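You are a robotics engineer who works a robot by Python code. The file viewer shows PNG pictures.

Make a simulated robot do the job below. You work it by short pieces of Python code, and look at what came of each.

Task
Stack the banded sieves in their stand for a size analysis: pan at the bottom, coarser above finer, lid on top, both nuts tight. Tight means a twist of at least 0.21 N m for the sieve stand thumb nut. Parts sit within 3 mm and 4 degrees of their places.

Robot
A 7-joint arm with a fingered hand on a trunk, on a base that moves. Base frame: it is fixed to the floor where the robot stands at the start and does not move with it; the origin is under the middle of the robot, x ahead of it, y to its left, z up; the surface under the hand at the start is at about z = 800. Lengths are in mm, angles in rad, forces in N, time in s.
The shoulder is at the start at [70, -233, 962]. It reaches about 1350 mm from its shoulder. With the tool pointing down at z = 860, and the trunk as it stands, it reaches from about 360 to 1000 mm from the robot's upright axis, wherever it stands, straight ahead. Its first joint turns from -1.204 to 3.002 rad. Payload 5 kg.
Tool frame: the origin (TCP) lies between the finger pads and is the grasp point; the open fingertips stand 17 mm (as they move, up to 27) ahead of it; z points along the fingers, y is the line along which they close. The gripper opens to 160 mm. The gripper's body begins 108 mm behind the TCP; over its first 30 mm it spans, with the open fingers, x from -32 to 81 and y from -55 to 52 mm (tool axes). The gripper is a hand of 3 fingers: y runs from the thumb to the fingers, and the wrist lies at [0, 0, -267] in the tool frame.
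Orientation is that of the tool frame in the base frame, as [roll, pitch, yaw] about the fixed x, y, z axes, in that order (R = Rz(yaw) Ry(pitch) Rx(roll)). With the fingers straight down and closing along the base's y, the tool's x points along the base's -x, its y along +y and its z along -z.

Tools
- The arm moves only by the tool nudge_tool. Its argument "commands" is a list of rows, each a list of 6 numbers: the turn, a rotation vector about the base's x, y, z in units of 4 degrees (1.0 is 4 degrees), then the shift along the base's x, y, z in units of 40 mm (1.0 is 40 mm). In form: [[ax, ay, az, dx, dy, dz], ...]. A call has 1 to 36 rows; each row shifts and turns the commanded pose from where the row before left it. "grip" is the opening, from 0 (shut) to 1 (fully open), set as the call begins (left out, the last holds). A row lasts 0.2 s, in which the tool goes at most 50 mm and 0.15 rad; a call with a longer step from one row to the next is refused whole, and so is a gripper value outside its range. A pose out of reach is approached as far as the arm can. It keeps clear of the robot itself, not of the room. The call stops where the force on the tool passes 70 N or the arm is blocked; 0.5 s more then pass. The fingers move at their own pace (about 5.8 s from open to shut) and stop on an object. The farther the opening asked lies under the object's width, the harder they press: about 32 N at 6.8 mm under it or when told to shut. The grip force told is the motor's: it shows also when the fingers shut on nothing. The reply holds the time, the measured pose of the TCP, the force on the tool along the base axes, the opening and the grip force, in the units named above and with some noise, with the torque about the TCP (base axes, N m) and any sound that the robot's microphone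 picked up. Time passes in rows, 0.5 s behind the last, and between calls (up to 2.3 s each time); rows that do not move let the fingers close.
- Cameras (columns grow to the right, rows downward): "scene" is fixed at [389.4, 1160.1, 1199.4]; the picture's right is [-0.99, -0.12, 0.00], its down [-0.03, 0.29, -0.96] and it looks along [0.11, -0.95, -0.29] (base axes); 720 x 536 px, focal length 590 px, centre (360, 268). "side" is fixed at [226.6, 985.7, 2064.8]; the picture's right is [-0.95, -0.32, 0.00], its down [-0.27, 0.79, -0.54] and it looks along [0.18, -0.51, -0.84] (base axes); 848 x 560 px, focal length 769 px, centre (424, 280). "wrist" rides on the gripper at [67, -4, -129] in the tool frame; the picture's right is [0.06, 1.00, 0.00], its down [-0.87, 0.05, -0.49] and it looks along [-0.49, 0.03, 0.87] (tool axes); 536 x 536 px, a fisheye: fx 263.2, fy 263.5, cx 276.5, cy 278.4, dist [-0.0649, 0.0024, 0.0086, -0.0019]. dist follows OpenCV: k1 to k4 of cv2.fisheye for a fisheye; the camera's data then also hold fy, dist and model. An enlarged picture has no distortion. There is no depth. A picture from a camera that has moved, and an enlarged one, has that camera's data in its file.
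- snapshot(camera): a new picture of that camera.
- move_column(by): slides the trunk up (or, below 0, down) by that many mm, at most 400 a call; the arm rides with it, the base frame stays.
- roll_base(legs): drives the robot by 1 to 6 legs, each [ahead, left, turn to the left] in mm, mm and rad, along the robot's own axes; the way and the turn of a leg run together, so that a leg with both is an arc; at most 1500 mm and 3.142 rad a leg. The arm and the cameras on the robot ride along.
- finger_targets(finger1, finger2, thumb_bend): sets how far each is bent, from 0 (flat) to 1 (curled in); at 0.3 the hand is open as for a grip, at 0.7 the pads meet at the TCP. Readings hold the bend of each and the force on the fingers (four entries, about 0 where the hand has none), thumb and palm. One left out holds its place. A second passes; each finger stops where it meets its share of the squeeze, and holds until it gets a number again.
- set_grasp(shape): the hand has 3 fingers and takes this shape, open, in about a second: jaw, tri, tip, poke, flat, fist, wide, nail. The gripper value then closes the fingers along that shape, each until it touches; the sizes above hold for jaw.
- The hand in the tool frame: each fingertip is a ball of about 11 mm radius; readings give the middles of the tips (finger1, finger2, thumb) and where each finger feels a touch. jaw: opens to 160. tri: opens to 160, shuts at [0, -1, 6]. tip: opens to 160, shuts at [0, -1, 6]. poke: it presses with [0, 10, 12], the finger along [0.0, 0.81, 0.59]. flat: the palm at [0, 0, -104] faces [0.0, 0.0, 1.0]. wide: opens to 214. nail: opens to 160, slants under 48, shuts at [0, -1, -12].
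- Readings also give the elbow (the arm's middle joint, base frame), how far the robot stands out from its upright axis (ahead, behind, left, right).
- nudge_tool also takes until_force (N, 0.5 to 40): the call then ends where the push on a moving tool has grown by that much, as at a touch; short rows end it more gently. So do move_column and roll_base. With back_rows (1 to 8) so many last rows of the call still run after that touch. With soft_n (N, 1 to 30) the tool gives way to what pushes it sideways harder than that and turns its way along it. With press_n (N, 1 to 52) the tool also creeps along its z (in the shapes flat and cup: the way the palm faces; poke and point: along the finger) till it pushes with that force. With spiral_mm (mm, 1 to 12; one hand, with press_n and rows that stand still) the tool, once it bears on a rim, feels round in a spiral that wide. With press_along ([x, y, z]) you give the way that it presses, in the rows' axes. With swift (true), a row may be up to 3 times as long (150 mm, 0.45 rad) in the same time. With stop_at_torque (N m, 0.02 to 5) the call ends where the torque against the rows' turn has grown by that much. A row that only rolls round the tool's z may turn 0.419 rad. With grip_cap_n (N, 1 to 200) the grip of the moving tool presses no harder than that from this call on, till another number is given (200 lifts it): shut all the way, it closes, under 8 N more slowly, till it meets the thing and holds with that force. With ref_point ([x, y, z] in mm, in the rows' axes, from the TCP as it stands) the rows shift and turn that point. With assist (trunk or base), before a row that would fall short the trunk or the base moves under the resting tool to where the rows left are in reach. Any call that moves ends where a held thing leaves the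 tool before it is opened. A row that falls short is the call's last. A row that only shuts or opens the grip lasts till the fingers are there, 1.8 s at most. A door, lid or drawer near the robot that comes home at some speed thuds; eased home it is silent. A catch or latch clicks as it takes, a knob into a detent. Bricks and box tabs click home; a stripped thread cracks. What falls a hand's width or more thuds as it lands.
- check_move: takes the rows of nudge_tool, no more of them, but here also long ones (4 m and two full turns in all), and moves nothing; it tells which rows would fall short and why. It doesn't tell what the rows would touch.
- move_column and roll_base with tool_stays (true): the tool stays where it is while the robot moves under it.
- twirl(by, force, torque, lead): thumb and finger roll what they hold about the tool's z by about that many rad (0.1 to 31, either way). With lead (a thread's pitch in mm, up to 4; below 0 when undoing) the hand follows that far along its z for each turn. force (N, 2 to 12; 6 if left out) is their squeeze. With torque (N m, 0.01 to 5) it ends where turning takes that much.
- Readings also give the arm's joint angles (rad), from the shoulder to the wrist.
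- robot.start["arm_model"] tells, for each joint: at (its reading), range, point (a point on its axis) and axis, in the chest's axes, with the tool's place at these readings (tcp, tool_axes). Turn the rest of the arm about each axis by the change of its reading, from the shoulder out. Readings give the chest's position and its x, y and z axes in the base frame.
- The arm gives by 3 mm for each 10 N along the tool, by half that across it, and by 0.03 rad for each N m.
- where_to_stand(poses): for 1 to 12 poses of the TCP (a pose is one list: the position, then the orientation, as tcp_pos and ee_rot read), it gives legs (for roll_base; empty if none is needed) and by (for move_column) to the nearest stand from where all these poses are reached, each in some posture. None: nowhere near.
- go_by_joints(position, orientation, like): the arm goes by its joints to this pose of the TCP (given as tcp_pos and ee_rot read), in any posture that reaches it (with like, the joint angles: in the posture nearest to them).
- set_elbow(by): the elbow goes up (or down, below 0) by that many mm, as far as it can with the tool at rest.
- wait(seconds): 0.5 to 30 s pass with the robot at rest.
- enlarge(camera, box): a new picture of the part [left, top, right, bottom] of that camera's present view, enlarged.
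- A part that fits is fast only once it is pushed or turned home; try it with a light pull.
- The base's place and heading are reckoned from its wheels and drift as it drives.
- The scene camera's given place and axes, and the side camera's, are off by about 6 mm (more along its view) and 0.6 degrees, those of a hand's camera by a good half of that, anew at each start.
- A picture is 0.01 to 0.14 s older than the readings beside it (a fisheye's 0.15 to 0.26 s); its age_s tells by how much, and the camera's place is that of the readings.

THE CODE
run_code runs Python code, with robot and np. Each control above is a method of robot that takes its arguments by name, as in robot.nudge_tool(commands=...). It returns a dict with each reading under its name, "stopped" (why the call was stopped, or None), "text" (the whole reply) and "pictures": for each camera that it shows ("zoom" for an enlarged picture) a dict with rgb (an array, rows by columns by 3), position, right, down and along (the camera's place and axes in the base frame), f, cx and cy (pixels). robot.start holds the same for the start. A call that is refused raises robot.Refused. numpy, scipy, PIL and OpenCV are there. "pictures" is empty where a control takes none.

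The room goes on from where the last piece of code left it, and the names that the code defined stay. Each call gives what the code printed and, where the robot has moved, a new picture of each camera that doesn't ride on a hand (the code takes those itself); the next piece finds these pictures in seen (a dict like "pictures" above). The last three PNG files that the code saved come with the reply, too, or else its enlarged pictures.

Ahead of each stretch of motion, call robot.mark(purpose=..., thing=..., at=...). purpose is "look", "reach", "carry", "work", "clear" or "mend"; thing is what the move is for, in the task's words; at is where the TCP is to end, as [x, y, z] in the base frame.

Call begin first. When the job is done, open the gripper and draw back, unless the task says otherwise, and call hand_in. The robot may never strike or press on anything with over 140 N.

Request:
begin()

```text
The code runs in /workdir/runs/start0.
t: 0.0
tcp_pos: [771.9, 104.2, 1154.6]
ee_rot: [3.142, -0.001, 3.141]
force: [0.9, -0.5, -0.5]
torque: [-0.03, -0.01, -0.03]
finger_gap: 160.0
gripper_force: 0.0
shape: jaw
bend: [0.3, 0.3, 0.3]
finger forces: [0.0, 0.0, 0.0, 0.0, 0.0, 0.1]
fingertips: [[15.2, 89.4, 7.3], [-15.4, 90.1, 6.7], [0.5, -91.9, 6.2]]
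joint angles: [2.606, -0.187, -2.423, 1.068, -1.464, 1.349, 0.82]
elbow: [375.1, -107.5, 1419.7]
trunk travel left (down, up): [-352.0, 588.0]
robot x, y, heading: [1.3, 0.9, 0.0]
stands out: [831.0, 280.0, 280.0, 315.0]
chest position: [3.1, -0.5, 961.6]
chest axes: [[1.0, 0.0, -0.0041], [0.0, 1.0, 0.0008], [0.0041, -0.0008, 1.0]]
at 0 s; pictures: scene, side
```

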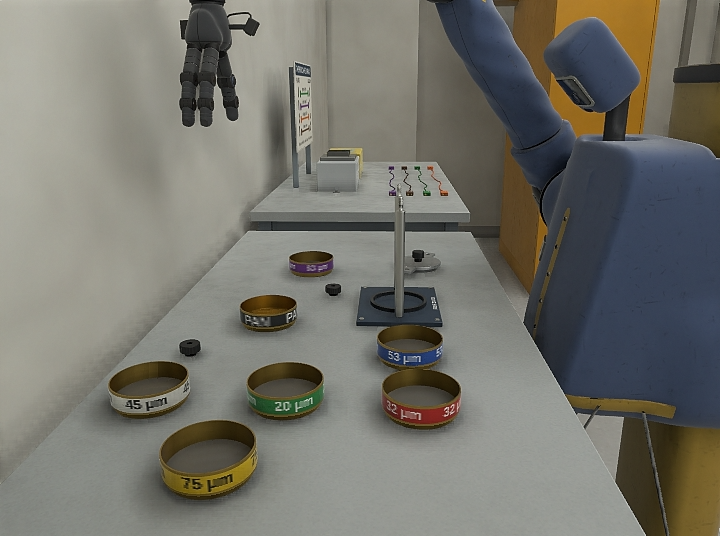

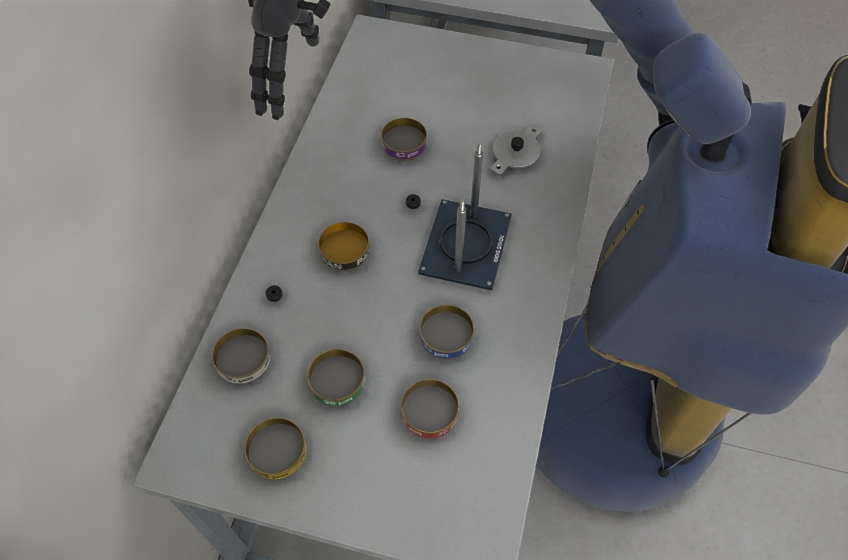

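```python
from PIL import Image
import json
s=robot.start
print(s.keys())
for k,v in s.items():
    if k not in('pictures','text'): print(k,v)
for c,p in s['pictures'].items():
    print(c,{k:v for k,v in p.items() if k!='rgb'})
def save(p,n): Image.fromarray(np.asarray(p['rgb']).astype('uint8')).save(n)
r=robot.enlarge(camera='scene',box=[270,170,470,340]); z1=r['pictures']['zoom']; save(z1,'z1.png');print({k:v for k,v in z1.items() if k!='rgb'},z1['rgb'].shape)
r=robot.enlarge(camera='side',box=[370,105,560,300]); z2=r['pictures']['zoom']; save(z2,'z2.png')
r=robot.snapshot(camera='wrist'); w0=r['pictures']['wrist']; save(w0,'w0.png');print({k:v for k,v in w0.items() if k!='rgb'})
```

```text
dict_keys(['stopped', 'text', 't', 'tcp_pos', 'ee_rot', 'force', 'torque', 'finger_gap', 'gripper_force', 'shape', 'bend', 'finger forces', 'fingertips', 'joint angles', 'elbow', 'trunk travel left (down, up)', 'robot x, y, heading', 'stands out', 'chest position', 'chest axes', 'pictures', 'arm_model'])
stopped None
t 0.0
tcp_pos [771.9, 104.2, 1154.6]
ee_rot [3.142, -0.001, 3.141]
force [0.9, -0.5, -0.5]
torque [-0.03, -0.01, -0.03]
finger_gap 160.0
gripper_force 0.0
shape jaw
bend [0.3, 0.3, 0.3]
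finger forces [0.0, 0.0, 0.0, 0.0, 0.0, 0.1]
fingertips [[15.2, 89.4, 7.3], [-15.4, 90.1, 6.7], [0.5, -91.9, 6.2]]
joint angles [2.606, -0.187, -2.423, 1.068, -1.464, 1.349, 0.82]
elbow [375.1, -107.5, 1419.7]
trunk travel left (down, up) [-352.0, 588.0]
robot x, y, heading [1.3, 0.9, 0.0]
stands out [831.0, 280.0, 280.0, 315.0]
chest position [3.1, -0.5, 961.6]
chest axes [[1.0, 0.0, -0.0041], [0.0, 1.0, 0.0008], [0.0041, -0.0008, 1.0]]
arm_model {'at': [2.6056, -0.18692, -2.42304, 1.06744, -1.46416, 1.34949, 0.8203], 'range': [[-1.15192, 2.96706], [-0.40143, 2.56563], [-2.56563, 2.56563], [0.03491, 2.51327], [-1.46608, 1.46608], [-2.00713, 2.00713], [-3.00197, 3.00197]], 'point': [[66.1, -144.5, 0.9], [66.1, -232.5, 1.0], [150.1, -201.0, 143.6], [368.1, -103.3, 458.1], [693.8, 169.5, 486.9], [761.2, 106.8, 466.7], [761.6, 106.7, 411.7]], 'axis': [[0.0, -1.0, 0.0008], [0.8618, -0.0004, -0.5072], [0.4984, 0.1866, 0.8466], [-0.6383, 0.7398, 0.2128], [0.1537, -0.1484, 0.9769], [0.6821, 0.7313, 0.0038], [0.007, -0.0014, -1.0]], 'slides': [False, False, False, False, False, False, False], 'tcp': [763.1, 106.4, 200.0], 'tool_axes': [[-1.0, 0.0, -0.007], [0.0, 1.0, -0.0014], [0.007, -0.0014, -1.0]]}
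scene {'position': array([ 389.4, 1160.1, 1199.4]), 'right': array([-0.9931, -0.117 ,  0.    ]), 'down': array([-0.0336,  0.2851, -0.9579]), 'along': array([ 0.1121, -0.9513, -0.287 ]), 'f': 589.5, 'cx': 360.0, 'cy': 268.0, 'age_s': 0.088}
wrist {'position': array([ 706.1,   99.3, 1283.4]), 'right': array([-6.210e-02,  9.981e-01, -8.000e-04]), 'down': array([0.8693, 0.0544, 0.4915]), 'along': array([ 0.4905,  0.0299, -0.8709]), 'f': 263.2, 'cx': 276.5, 'cy': 278.4, 'fy': 263.5, 'dist': array([-0.0649,  0.0024,  0.0086, -0.0019]), 'model': 'fisheye', 'age_s': 0.168}
side {'position': array([ 226.6,  985.7, 2064.8]), 'right': array([-0.9464, -0.3231,  0.    ]), 'down': array([-0.2711,  0.7941, -0.5439]), 'along': array([ 0.1757, -0.5147, -0.8391]), 'f': 769.3, 'cx': 424.0, 'cy': 280.0, 'age_s': 0.068}
{'position': array([ 389.4, 1160.1, 1199.4]), 'right': array([-0.9931, -0.117 ,  0.    ]), 'down': array([-0.0336,  0.2851, -0.9579]), 'along': array([ 0.1121, -0.9513, -0.287 ]), 'f': 1858.7, 'cx': 328.5, 'cy': 309.0, 'age_s': 0.088} (536, 720, 3)
{'position': array([ 706.1,   99.3, 1283.4]), 'right': array([-6.210e-02,  9.981e-01, -8.000e-04]), 'down': array([0.8693, 0.0544, 0.4915]), 'along': array([ 0.4905,  0.0299, -0.8709]), 'f': 263.2, 'cx': 276.5, 'cy': 278.4, 'fy': 263.5, 'dist': array([-0.0649,  0.0024,  0.0086, -0.0019]), 'model': 'fisheye', 'age_s': 0.168}
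at 0 s; pictures: z1.png, z2.png, w0.png
```

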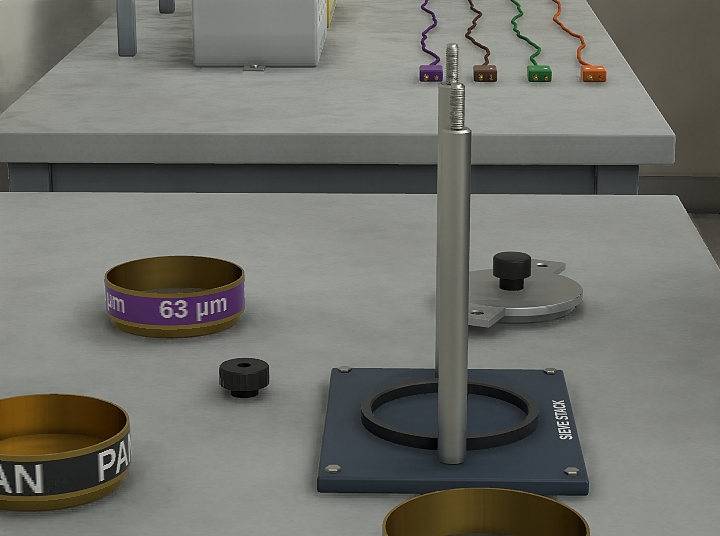

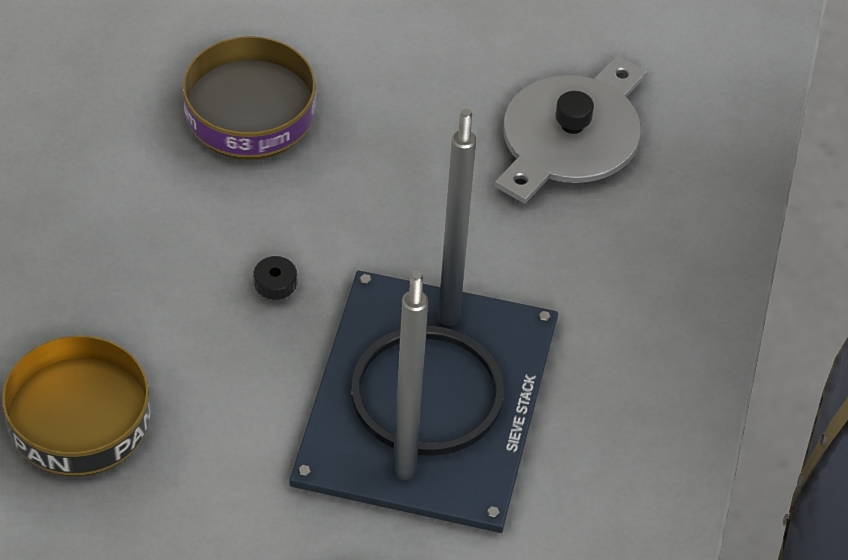

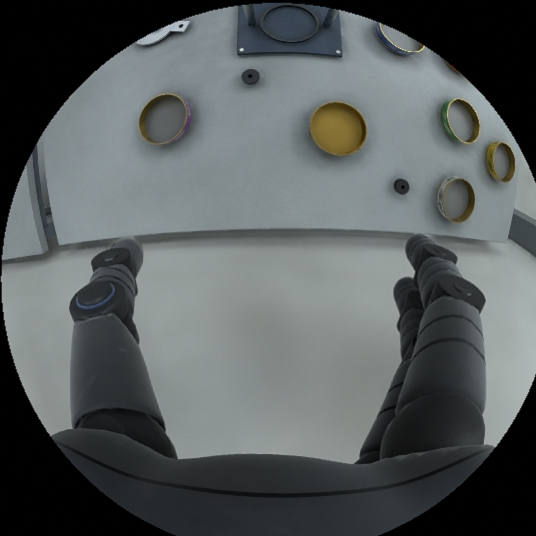

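```python
import cv2
from scipy.spatial.transform import Rotation as Rot
from scipy.optimize import least_squares
def ray(p,u,v):
    if p.get('model')=='fisheye':
        K=np.array([[p['f'],0,p['cx']],[0,p['fy'],p['cy']],[0,0,1.]])
        x,y=cv2.fisheye.undistortPoints(np.array([[[u,v]]],float),K,np.array(p['dist'],float))[0,0]
    else:
        x=(u-p['cx'])/p['f'];y=(v-p['cy'])/p['f']
    d=x*np.array(p['right'])+y*np.array(p['down'])+np.array(p['along'])
    return np.array(p['position'],float),d/np.linalg.norm(d)
def hit(p,u,v,z):
    o,d=ray(p,u,v); return o+d*(z-o[2])/d[2]
def proj(p,X):
    X=np.atleast_2d(X)-np.array(p['position'])
    c=np.stack([X@np.array(p['right']),X@np.array(p['down']),X@np.array(p['along'])],1)
    if p.get('model')=='fisheye':
        r=np.hypot(c[:,0],c[:,1]);th=np.arctan2(r,c[:,2]);k=p['dist']
        td=th*(1+k[0]*th**2+k[1]*th**4+k[2]*th**6+k[3]*th**8)
        return np.stack([p['cx']+p['f']*td*c[:,0]/r,p['cy']+p['fy']*td*c[:,1]/r],1)
    return np.stack([p['cx']+p['f']*c[:,0]/c[:,2],p['cy']+p['f']*c[:,1]/c[:,2]],1)
def tri(obs):
    A=np.zeros((3,3));b=np.zeros(3)
    R=[ray(*o) for o in obs]
    for o,d in R:
        M=np.eye(3)-np.outer(d,d);A+=M;b+=M@o
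    X=np.linalg.solve(A,b)
    return X,[round(float(np.linalg.norm((np.eye(3)-np.outer(d,d))@(X-o))),2) for o,d in R]
def zoom(cam,u,v,w):
    W,H={'scene':(720,536),'side':(848,560),'wrist':(536,536)}[cam]
    h=w*H/W
    l=min(max(u-w/2,0),W-w);t=min(max(v-h/2,0),H-h)
    return robot.enlarge(camera=cam,box=[int(round(l)),int(round(t)),int(round(l+w)),int(round(t+h))])['pictures']['zoom']
np.set_printoptions(precision=2,suppress=True,linewidth=150)
SC=s['pictures']['scene'];SD=s['pictures']['side']
px={'pan':((268,311),(343,246)),'20':((286,389),(336,378)),'32':((421,398),(430,409)),'45':((150,389),(241,356)),'53':((410,347),(447,332)),'63':((311,264),(404,139)),'75':((208,459),(276,449)),'lid':((420,260),(517,150)),'n1':((333,290),(413,201)),'n2':((190,347),(274,294))}
Z={}
for k,(a,b) in px.items():
    Z[k]=(zoom('scene',*a,120),zoom('side',*b,141))
    print(k,tri([(SC,*a),(SD,*b)]))
def sheet(ps,n,cols=3,sc=1):
    ims=[Image.fromarray(np.asarray(p['rgb'] if isinstance(p,dict) else p).astype('uint8')) for p in ps]
    w=max(i.width for i in ims);h=max(i.height for i in ims)
    rows=(len(ims)+cols-1)//cols
    S=Image.new('RGB',(w*cols,h*rows))
    for i,im in enumerate(ims): S.paste(im,((i%cols)*w,(i//cols)*h))
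    if sc!=1:S=S.resize((int(S.width*sc),int(S.height*sc)))
    S.save(n)
sheet([Z[k][0] for k in ['pan','20','32','45','53','63','75','lid','n2']],'a.png',3,0.7)
sheet([Z[k][1] for k in ['pan','20','lid','n1']],'b.png',2,1)
print(tri([(z1,452,45),(z2,466,112)]),tri([(z1,457,85),(z2,417,273)]))
print(tri([(z1,333,467),(z2,304,470)]),tri([(z1,572,470),(z2,493,511)]),tri([(z1,550,370),(z2,544,315)]),tri([(z1,344,368),(z2,365,278)]))
```

```text
pan (array([665.97, 200.45, 823.73]), [1.8, 1.8])
20 (array([569.51, 469.19, 818.77]), [0.76, 0.76])
32 (array([391.05, 471.1 , 818.24]), [0.18, 0.18])
45 (array([752.38, 482.96, 814.56]), [1.99, 1.99])
53 (array([410.43, 316.56, 819.73]), [0.33, 0.33])
63 (array([ 649.51, -110.72,  821.21]), [2.37, 2.37])
75 (array([618.7 , 622.64, 811.9 ]), [2.29, 2.29])
lid (array([ 404.52, -154.1 ,  826.96]), [0.48, 0.48])
n1 (array([575.19,  39.72, 812.54]), [1.49, 1.49])
n2 (array([753.48, 341.16, 812.34]), [2.68, 2.68])
(array([ 444.63,   40.45, 1030.  ]), [1.8, 1.8]) (array([ 435.16,  173.46, 1028.81]), [1.42, 1.42])
(array([499.4 , 194.92, 815.73]), [1.21, 1.21]) (array([367.44, 185.89, 816.68]), [0.34, 0.34]) (array([379.79,  15.47, 817.93]), [0.82, 0.82]) (array([511.73,  23.79, 816.76]), [1.48, 1.48])
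at 0 s; pictures: a.png, b.png
```

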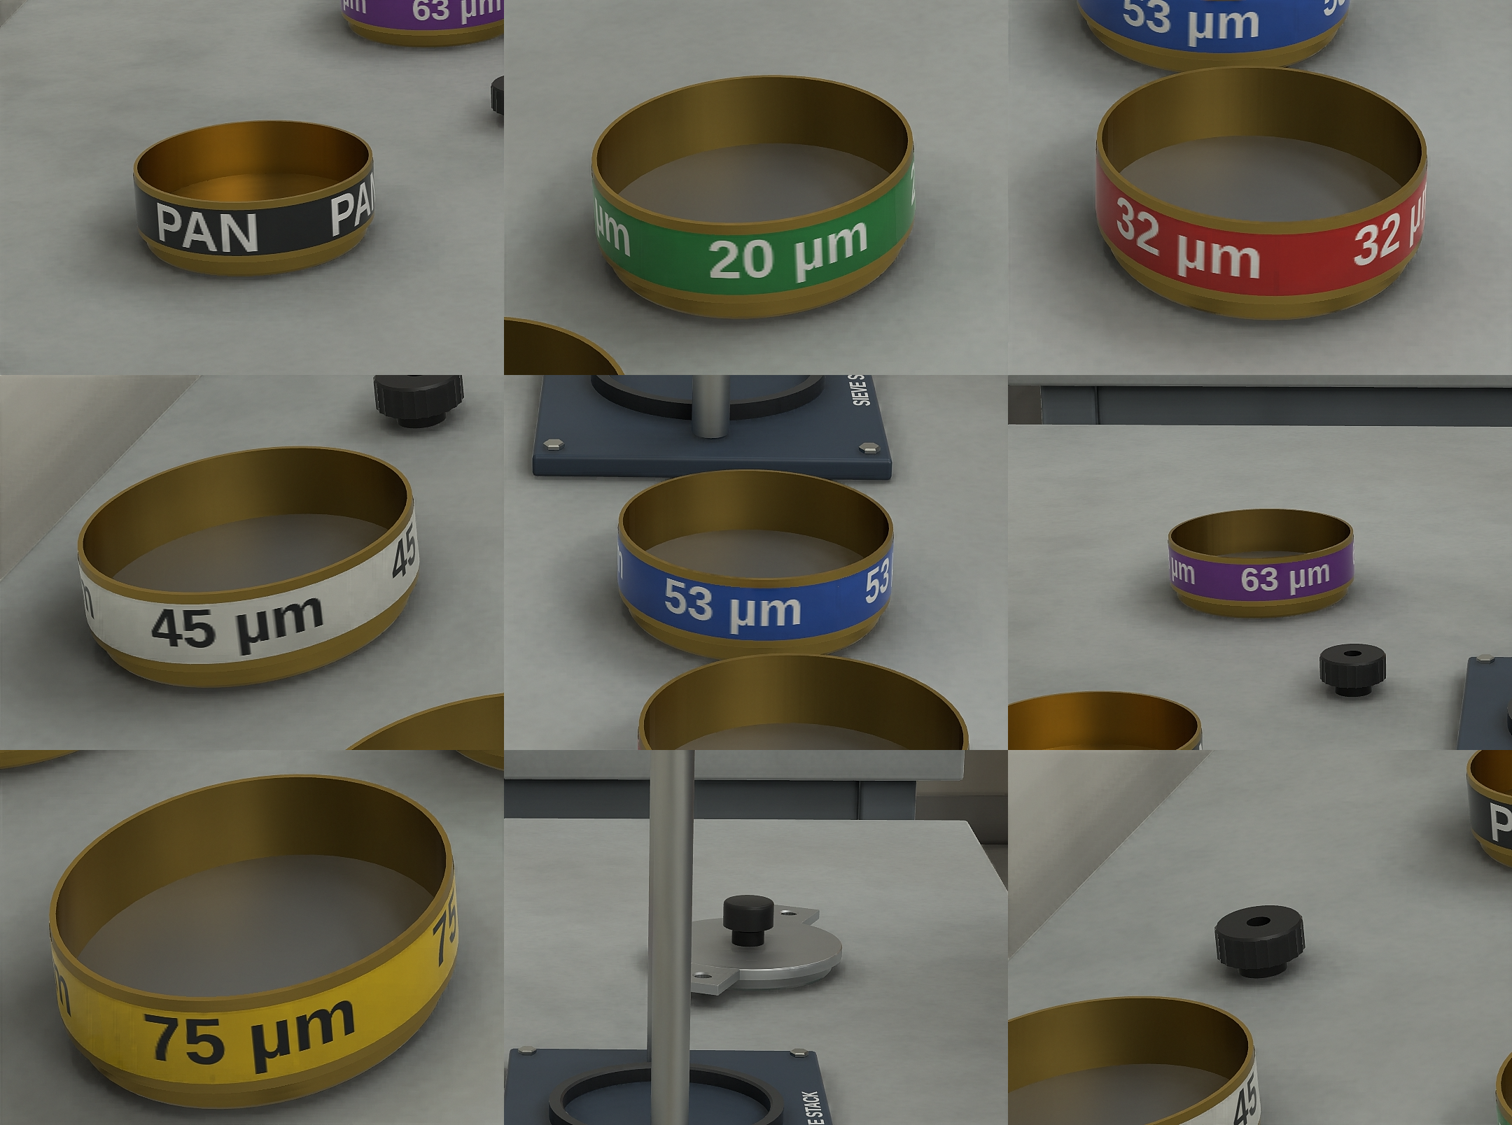

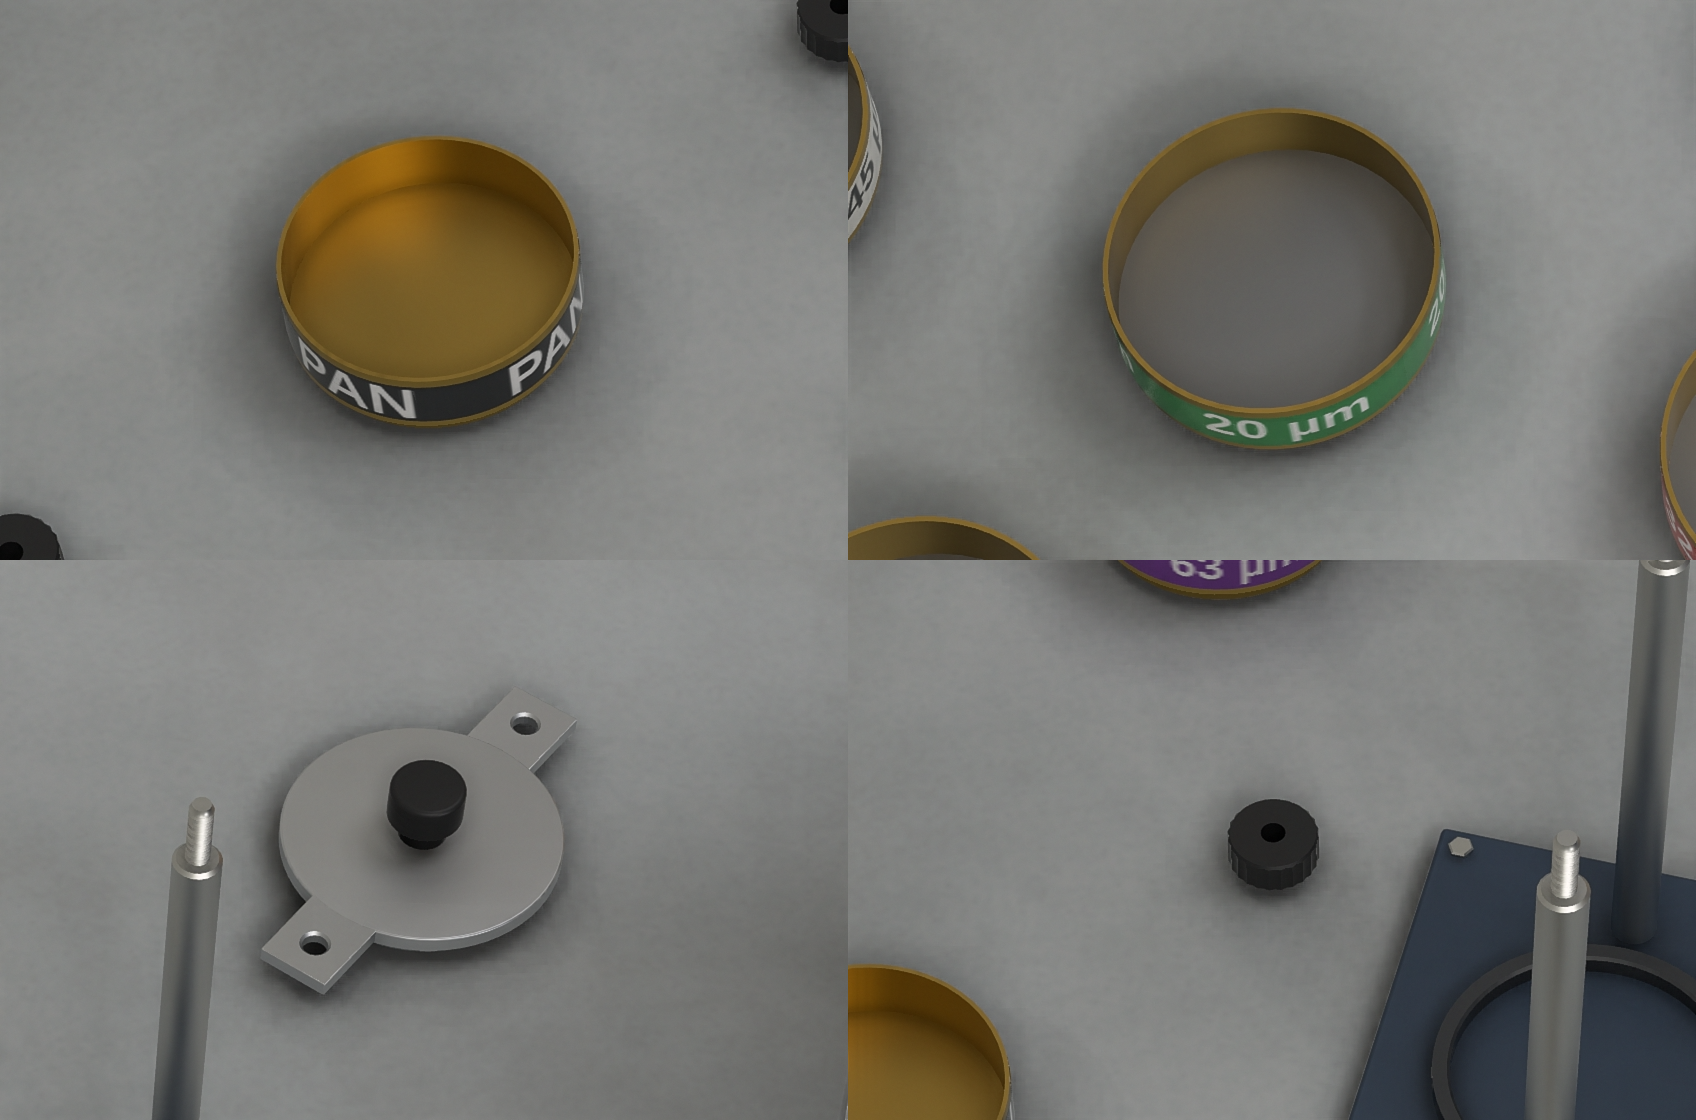

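```python
h1=robot.enlarge(camera='scene',box=[130,0,310,134])['pictures']['zoom']
h2=robot.enlarge(camera='side',box=[190,0,390,132])['pictures']['zoom']
sheet([h1,h2],'a.png',2)
st1=zoom('scene',400,300,120);st2=zoom('side',465,245,150);st3=zoom('scene',400,205,120);st4=zoom('side',470,180,141)
sheet([st1,st2,st3,st4],'b.png',2)
wz=[zoom('wrist',290,50,120),zoom('wrist',338,128,90),zoom('wrist',165,118,90),zoom('wrist',440,170,140)]
sheet(wz,'c.png',2)
print({k:v for k,v in wz[0].items() if k!='rgb'})
```

```text
{'position': array([ 706.1,   99.3, 1283.4]), 'right': array([-0.06,  1.  , -0.  ]), 'down': array([0.87, 0.05, 0.49]), 'along': array([ 0.49,  0.03, -0.87]), 'f': 125.0, 'cx': 267.8, 'cy': 267.8, 'age_s': 0.168}
at 0 s; pictures: a.png, b.png, c.png
```

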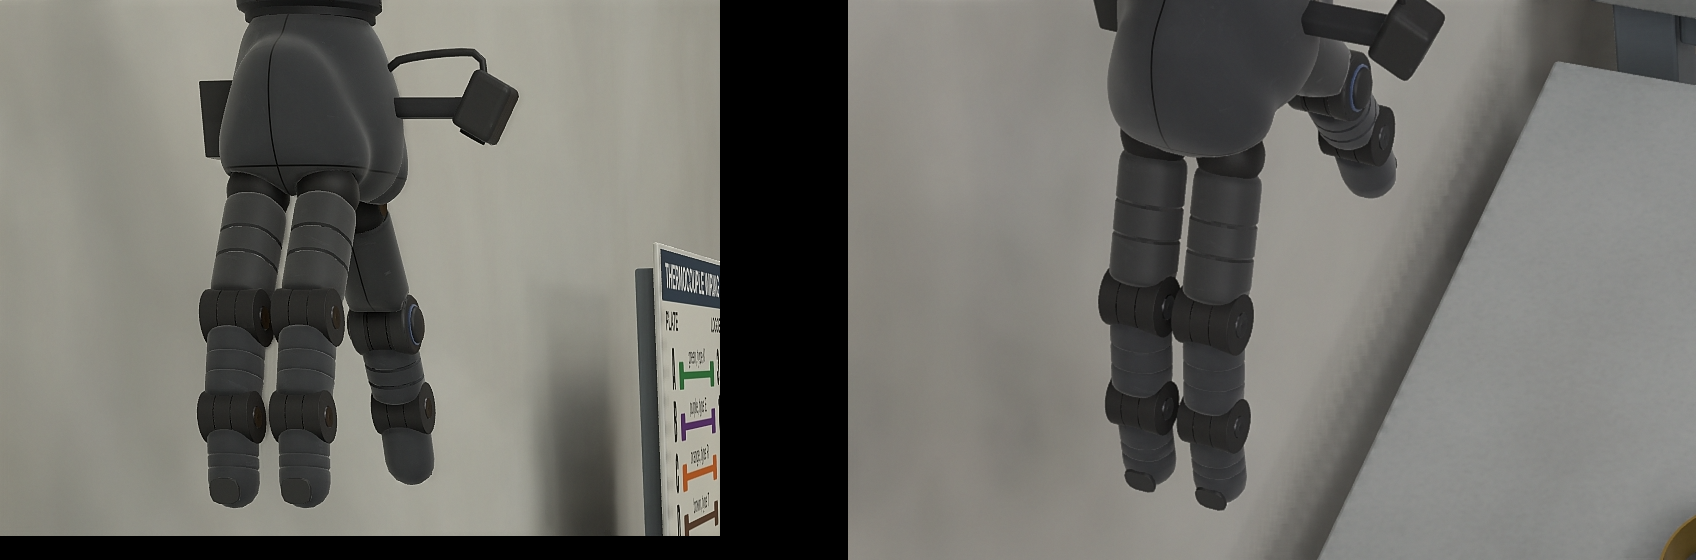

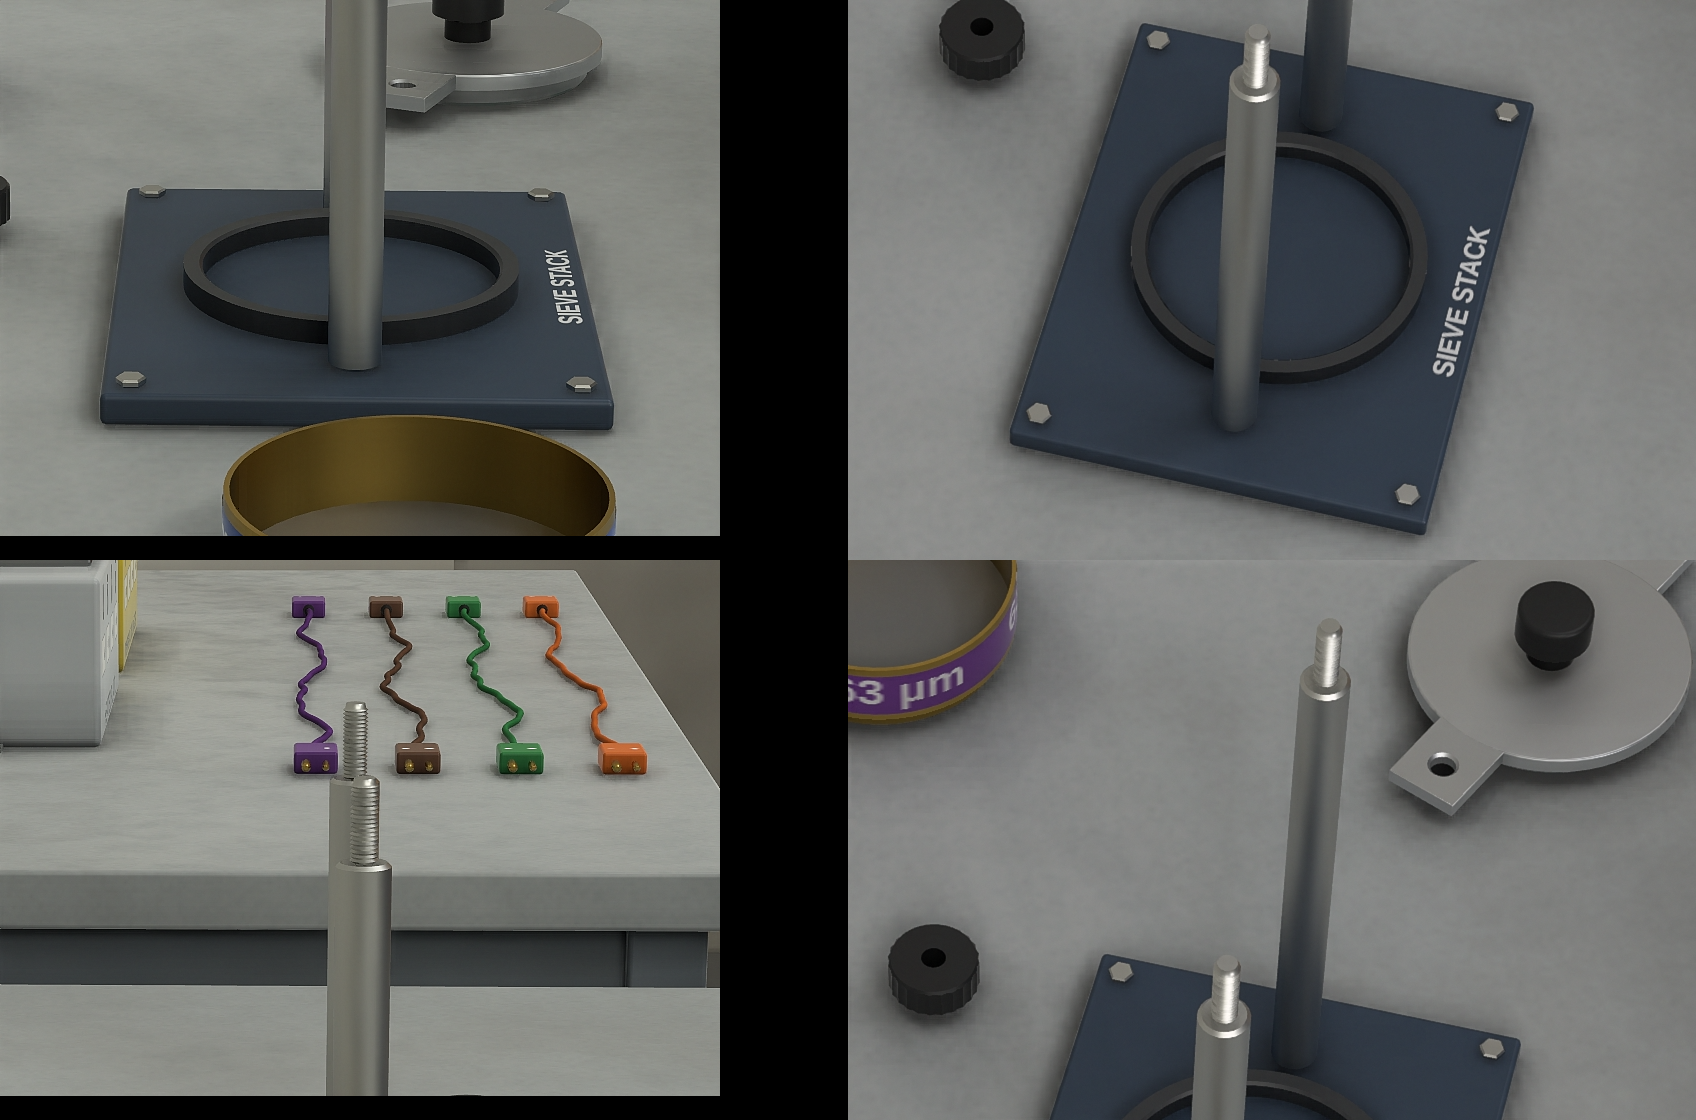

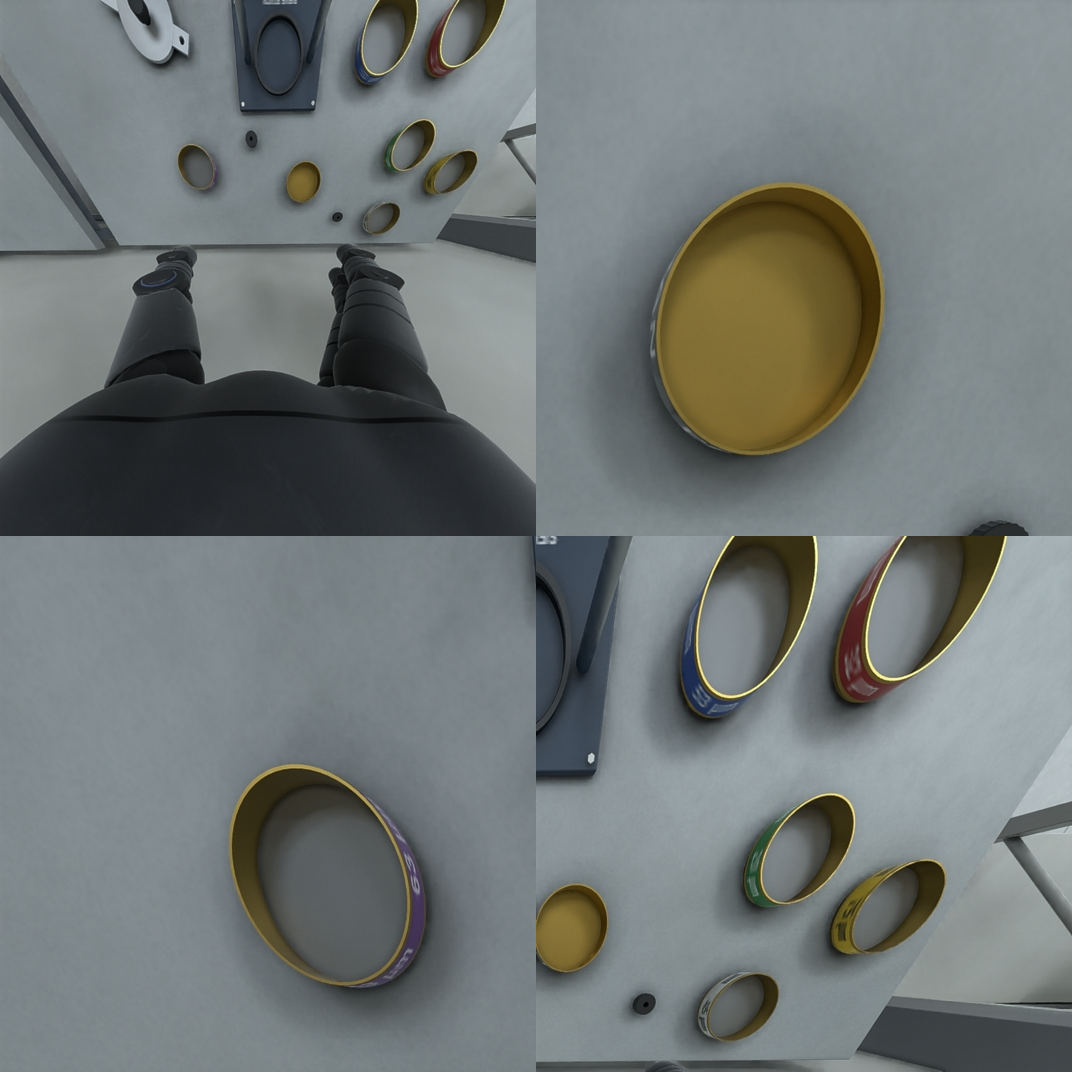

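```python
from scipy.ndimage import map_coordinates, gaussian_filter
def gold(p):
    if '_g' not in p:
        a=np.asarray(p['rgb']).astype(float)
        p['_g']=gaussian_filter((a[...,0]-a[...,2])/(a.sum(2)+30)*300,0.7)
    return p['_g']
def circ(c,R,ang): return np.array(c)+R*np.stack([np.cos(ang),np.sin(ang),0*ang],1)
def edges(p,c,R,side,sign,win,img=None,n=120,thr=3,lim=0.15):
    # side: 'far','near','all'; sign: +1 if feature rises outward
    img=gold(p) if img is None else img
    ang=np.linspace(0,2*np.pi,n,endpoint=False);X=circ(c,R,ang)
    nr=(X-np.array(c))/R; v=np.array(p['position'])-X; v/=np.linalg.norm(v,axis=1)[:,None]
    dt=(nr*v).sum(1)
    m={'far':dt<-lim*0.3,'near':dt>lim,'all':dt<9}[side]
    X=X[m];a=ang[m]
    if len(X)==0: return np.zeros((0,2))
    u=proj(p,X);t=proj(p,circ(c,R,a+1e-3))-u;t/=np.linalg.norm(t,axis=1)[:,None]
    nn=np.stack([t[:,1],-t[:,0]],1);o=proj(p,circ(c,R+0.1,a))-u;nn*=np.sign((nn*o).sum(1))[:,None]
    ss=np.arange(-win,win+.01,0.25);out=[]
    H,W=img.shape
    for ui,ni in zip(u,nn):
        P=ui+ss[:,None]*ni
        if P.min()<1 or P[:,0].max()>W-2 or P[:,1].max()>H-2: continue
        g=np.gradient(map_coordinates(img,[P[:,1]-.5,P[:,0]-.5],order=1),0.25)*sign
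        g=np.convolve(g,np.ones(5)/5,'same')
        i=g.argmax()
        if g[i]>thr and 2<i<len(ss)-3: out.append(P[i])
    return np.array(out).reshape(-1,2)
def hits(p,uv,z):
    uv=np.asarray(uv,float)
    if p.get('model')=='fisheye':
        K=np.array([[p['f'],0,p['cx']],[0,p['fy'],p['cy']],[0,0,1.]])
        xy=cv2.fisheye.undistortPoints(uv[None],K,np.array(p['dist'],float))[0]
    else: xy=(uv-[p['cx'],p['cy']])/p['f']
    d=xy[:,:1]*np.array(p['right'])+xy[:,1:]*np.array(p['down'])+np.array(p['along'])
    o=np.array(p['position']);return o+d*((z-o[2])/d[:,2])[:,None]
# rough: gold blob outline
def overlay(p,pts=(),curves=(),up=1):
    im=np.ascontiguousarray(np.asarray(p['rgb']).astype('uint8')).copy()
    for c in curves:
        for u in proj(p,c): cv2.circle(im,(int(u[0]),int(u[1])),0,(0,255,255),-1)
    for P in pts:
        for u in P: cv2.circle(im,(int(u[0]),int(u[1])),1,(255,0,0),-1)
    return im
a,b=Z['20']
print(tri([(a,(752-504)/.7,153/.7),(b,1272-848,261)]))
print(np.linalg.norm(hit(b,1103-848,272,832)-hit(b,1441-848,250,832)))
a,b=Z['pan']
print(tri([(a,253/.7,162/.7),(b,428,259)]))
ang=np.linspace(0,2*np.pi,200)
E={};ims=[]
for k in ['pan','20','32','45','53','63','75']:
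    c0=tri([(SC,*px[k][0]),(SD,*px[k][1])])[0];c0[2]+=16
    for j in (0,1):
        p=Z[k][j];c=c0.copy();R=46
        for win in (30,20,10,5,4):
            A=edges(p,c,R,'far',-1,win,thr=6);B=edges(p,c,R-1.5,'near',1,win,thr=6,lim=.3) if k!='pan' else np.zeros((0,2))
            XA=hits(p,A,c[2]);XB=hits(p,B,c[2]) if len(B) else np.zeros((0,3))
            f=lambda q:np.r_[np.linalg.norm(XA[:,:2]-q[:2],axis=1)-q[2],np.linalg.norm(XB[:,:2]-q[:2],axis=1)-q[2]+1.5]
            q=least_squares(f,[c[0],c[1],R],loss='cauchy',f_scale=0.5).x;c[:2]=q[:2];R=q[2]
        E[k,j]=(A,B);print(k,j,c,round(R,2),len(A),len(B),np.median(abs(f(q))).round(2))
        ims.append(overlay(p,[A,B],[circ(c,R,ang)]))
sheet(ims,'a.png',4,0.55)
```

```text
(array([569.65, 468.31, 830.41]), [1.68, 1.68])
100.1536868614442
(array([664.69, 199.2 , 834.87]), [2.44, 2.44])
pan 0 [663.99 207.42 839.73] 48.1 60 0 0.15
pan 1 [660.87 201.42 839.73] 49.63 56 0 0.07
20 0 [570.28 471.62 834.77] 50.28 61 45 0.27
20 1 [567.33 469.06 834.77] 49.78 59 29 0.04
32 0 [391.27 470.91 834.24] 50.53 58 44 0.25
32 1 [391.01 471.26 834.24] 49.83 59 23 0.04
45 0 [755.22 482.07 830.56] 50.46 60 43 0.18
45 1 [748.18 482.81 830.56] 49.93 59 33 0.06
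53 0 [411.63 316.03 835.73] 50.44 59 45 0.32
53 1 [410.37 317.62 835.73] 49.8 59 32 0.04
63 0 [ 650.63 -114.6   837.21] 50.34 57 39 0.5
63 1 [ 646.   -109.52  837.21] 49.73 59 41 0.07
75 0 [620.19 619.68 827.9 ] 51.37 59 43 0.17
75 1 [615.8  621.96 827.9 ] 50.04 59 22 0.05
at 0 s; pictures: a.png
```

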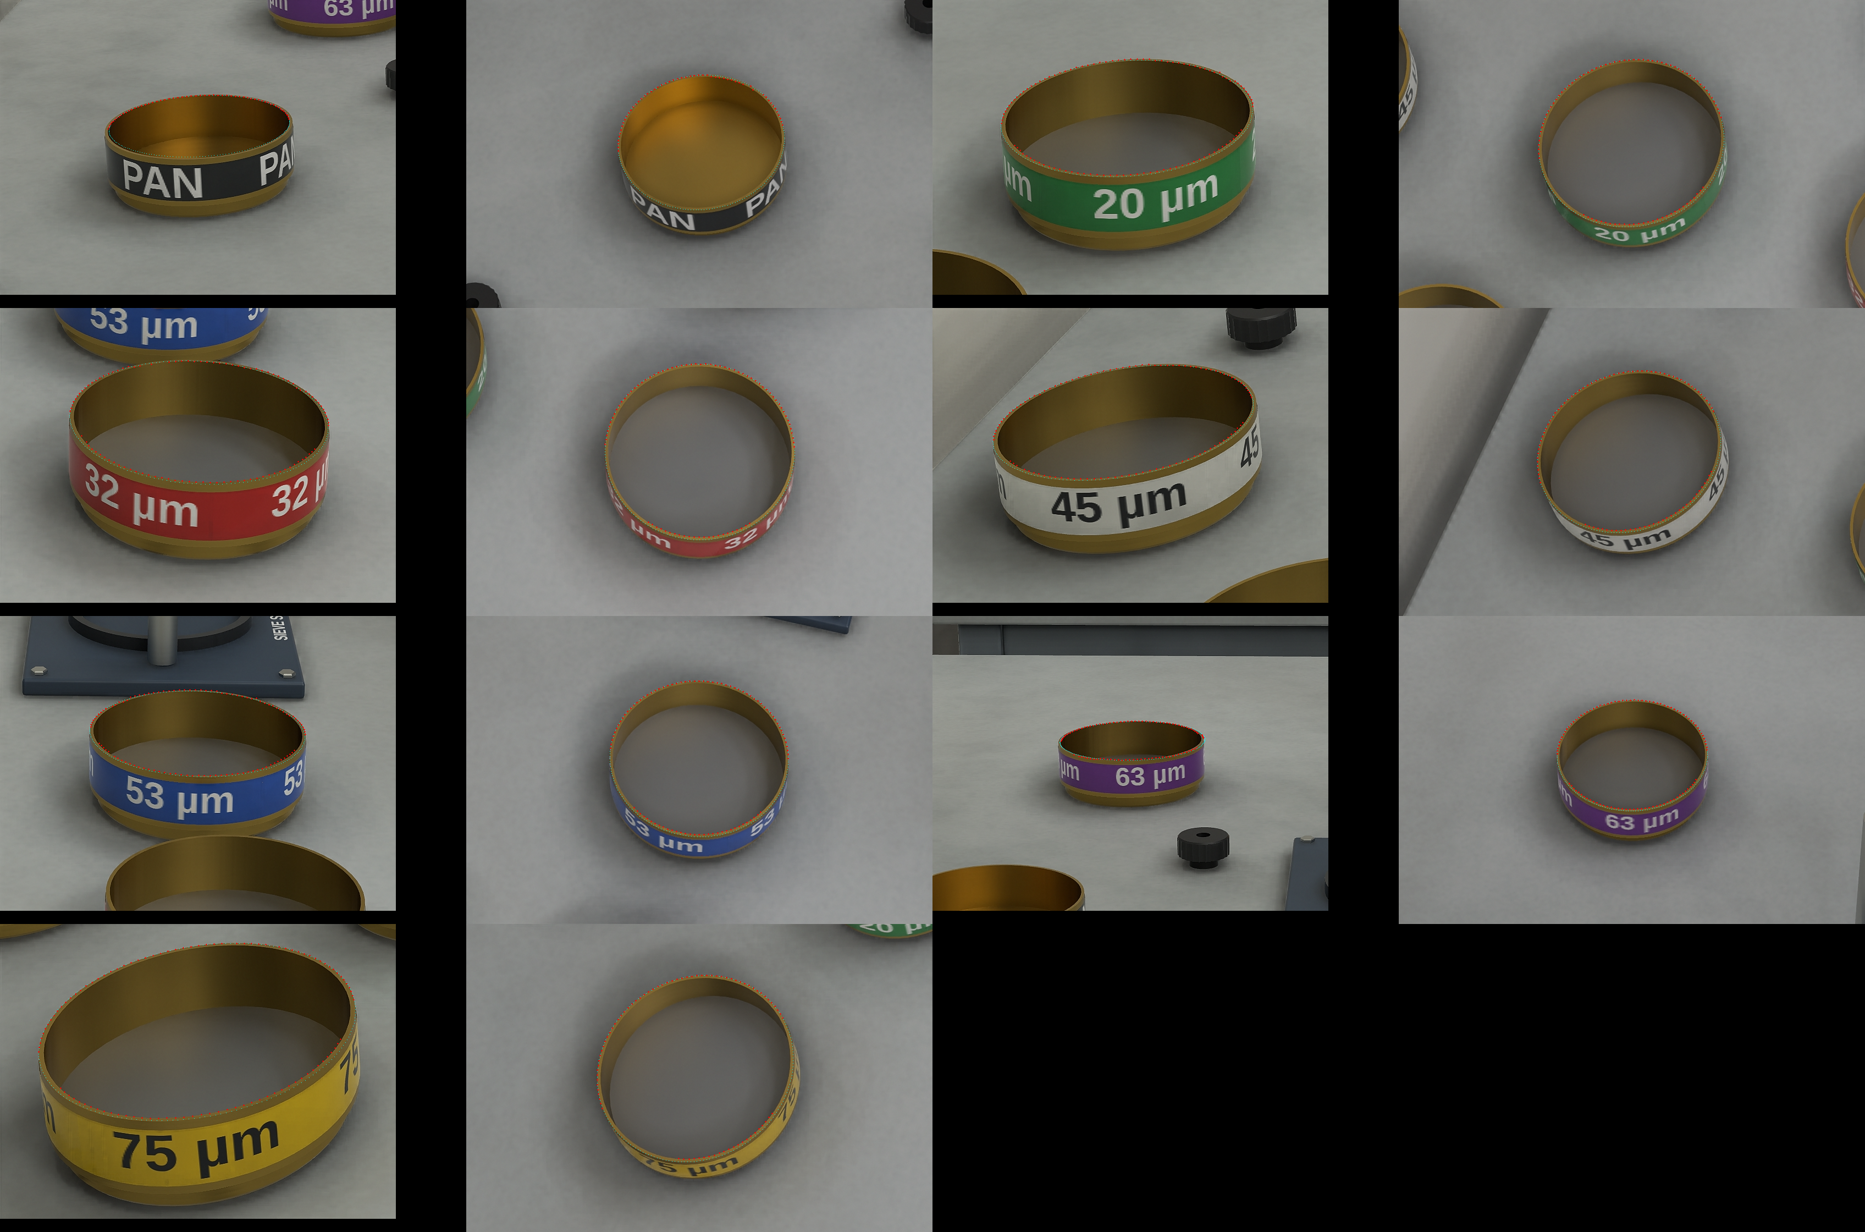

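```python
keys=['pan','20','32','45','53','63','75']
C0={'pan':[662,201,835],'20':[568,470,835],'32':[391,471,835],'45':[750,483,835],'53':[411,317,835],'63':[648,-111,835],'75':[617,622,835]}
ims=[]
def wzoom(w,X,pad=8):
    u=proj(w,X);l,t=u.min(0)-pad;r_,b=u.max(0)+pad
    s_=max(r_-l,b-t);cx=(l+r_)/2;cy=(t+b)/2
    box=[int(max(cx-s_/2,0)),int(max(cy-s_/2,0)),int(min(cx+s_/2,536)),int(min(cy+s_/2,536))]
    return robot.enlarge(camera='wrist',box=box)['pictures']['zoom']
def fitrim(p,c,pan=False,R=50,wins=(30,20,10,5,4),freeR=True,thr=6):
    c=np.array(c,float)
    for win in wins:
        A=edges(p,c,R,'far',-1,win,thr=thr);B=edges(p,c,R-1.6,'near',1,win,thr=thr,lim=.3) if not pan else np.zeros((0,2))
        XA=hits(p,A,c[2]) if len(A) else np.zeros((0,3));XB=hits(p,B,c[2]) if len(B) else np.zeros((0,3))
        f=lambda q:np.r_[np.linalg.norm(XA[:,:2]-q[:2],axis=1)-q[2],np.linalg.norm(XB[:,:2]-q[:2],axis=1)-q[2]+1.6,(q[2]-R)*(0.01 if freeR else 30)]
        q=least_squares(f,[c[0],c[1],R],loss='soft_l1',f_scale=0.3).x;c[:2]=q[:2];R=q[2]
    return c,R,A,B,np.median(abs(f(q)))
WV={}
for k in keys:
    if k in('32','53'): p=wz[3]
    else: p=wzoom(w0,circ(C0[k],52,ang),3)
    c,R,A,B,e=fitrim(p,C0[k],k=='pan',wins=(15,10,6,4,3))
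    WV[k]=p;E[k,2]=(A,B);print(k,c,round(R,2),len(A),len(B),e.round(2),p['f'])
    ims.append(overlay(p,[A,B]))
sheet(ims,'a.png',4,0.8)
def TR(r): return np.array(r['tcp_pos']),Rot.from_euler('xyz',r['ee_rot']).as_matrix()
P,Rm=TR(s);tips=P+np.array(s['fingertips'])@Rm.T
t1=zoom('scene',208,95,120);t2=zoom('side',285,75,141)
def ball(p,X,R=11):
    d=X-p['position'];d/=np.linalg.norm(d);a=np.cross(d,[0.1,0.2,1]);a/=np.linalg.norm(a);b=np.cross(d,a)
    return X+R*(np.cos(ang)[:,None]*a+np.sin(ang)[:,None]*b)
sheet([overlay(p,[],[ball(p,t) for t in tips]) for p in (t1,t2)],'b.png',2,1.2)
print(proj(t1,tips),proj(t2,tips))
```

```text
pan [663.1  201.02 835.  ] 50.48 57 0 0.15 1189.9
20 [566.36 475.23 835.  ] 50.12 62 37 0.44 365.0
32 [386.91 476.97 835.  ] 50.58 28 40 0.25 269.4
45 [746.57 491.5  835.  ] 50.33 63 37 0.06 1107.2
53 [407.45 322.1  835.  ] 49.3 32 32 0.18 269.4
63 [ 646.61 -108.91  835.  ] 50.24 65 18 0.06 1008.7
75 [612.53 632.01 835.  ] 50.26 61 41 0.32 326.9
[[359.26 441.91]
 [252.32 439.25]
 [516.77 408.6 ]] [[365.58 514.23]
 [263.88 488.77]
 [577.44  84.26]]
at 0 s; pictures: a.png
```

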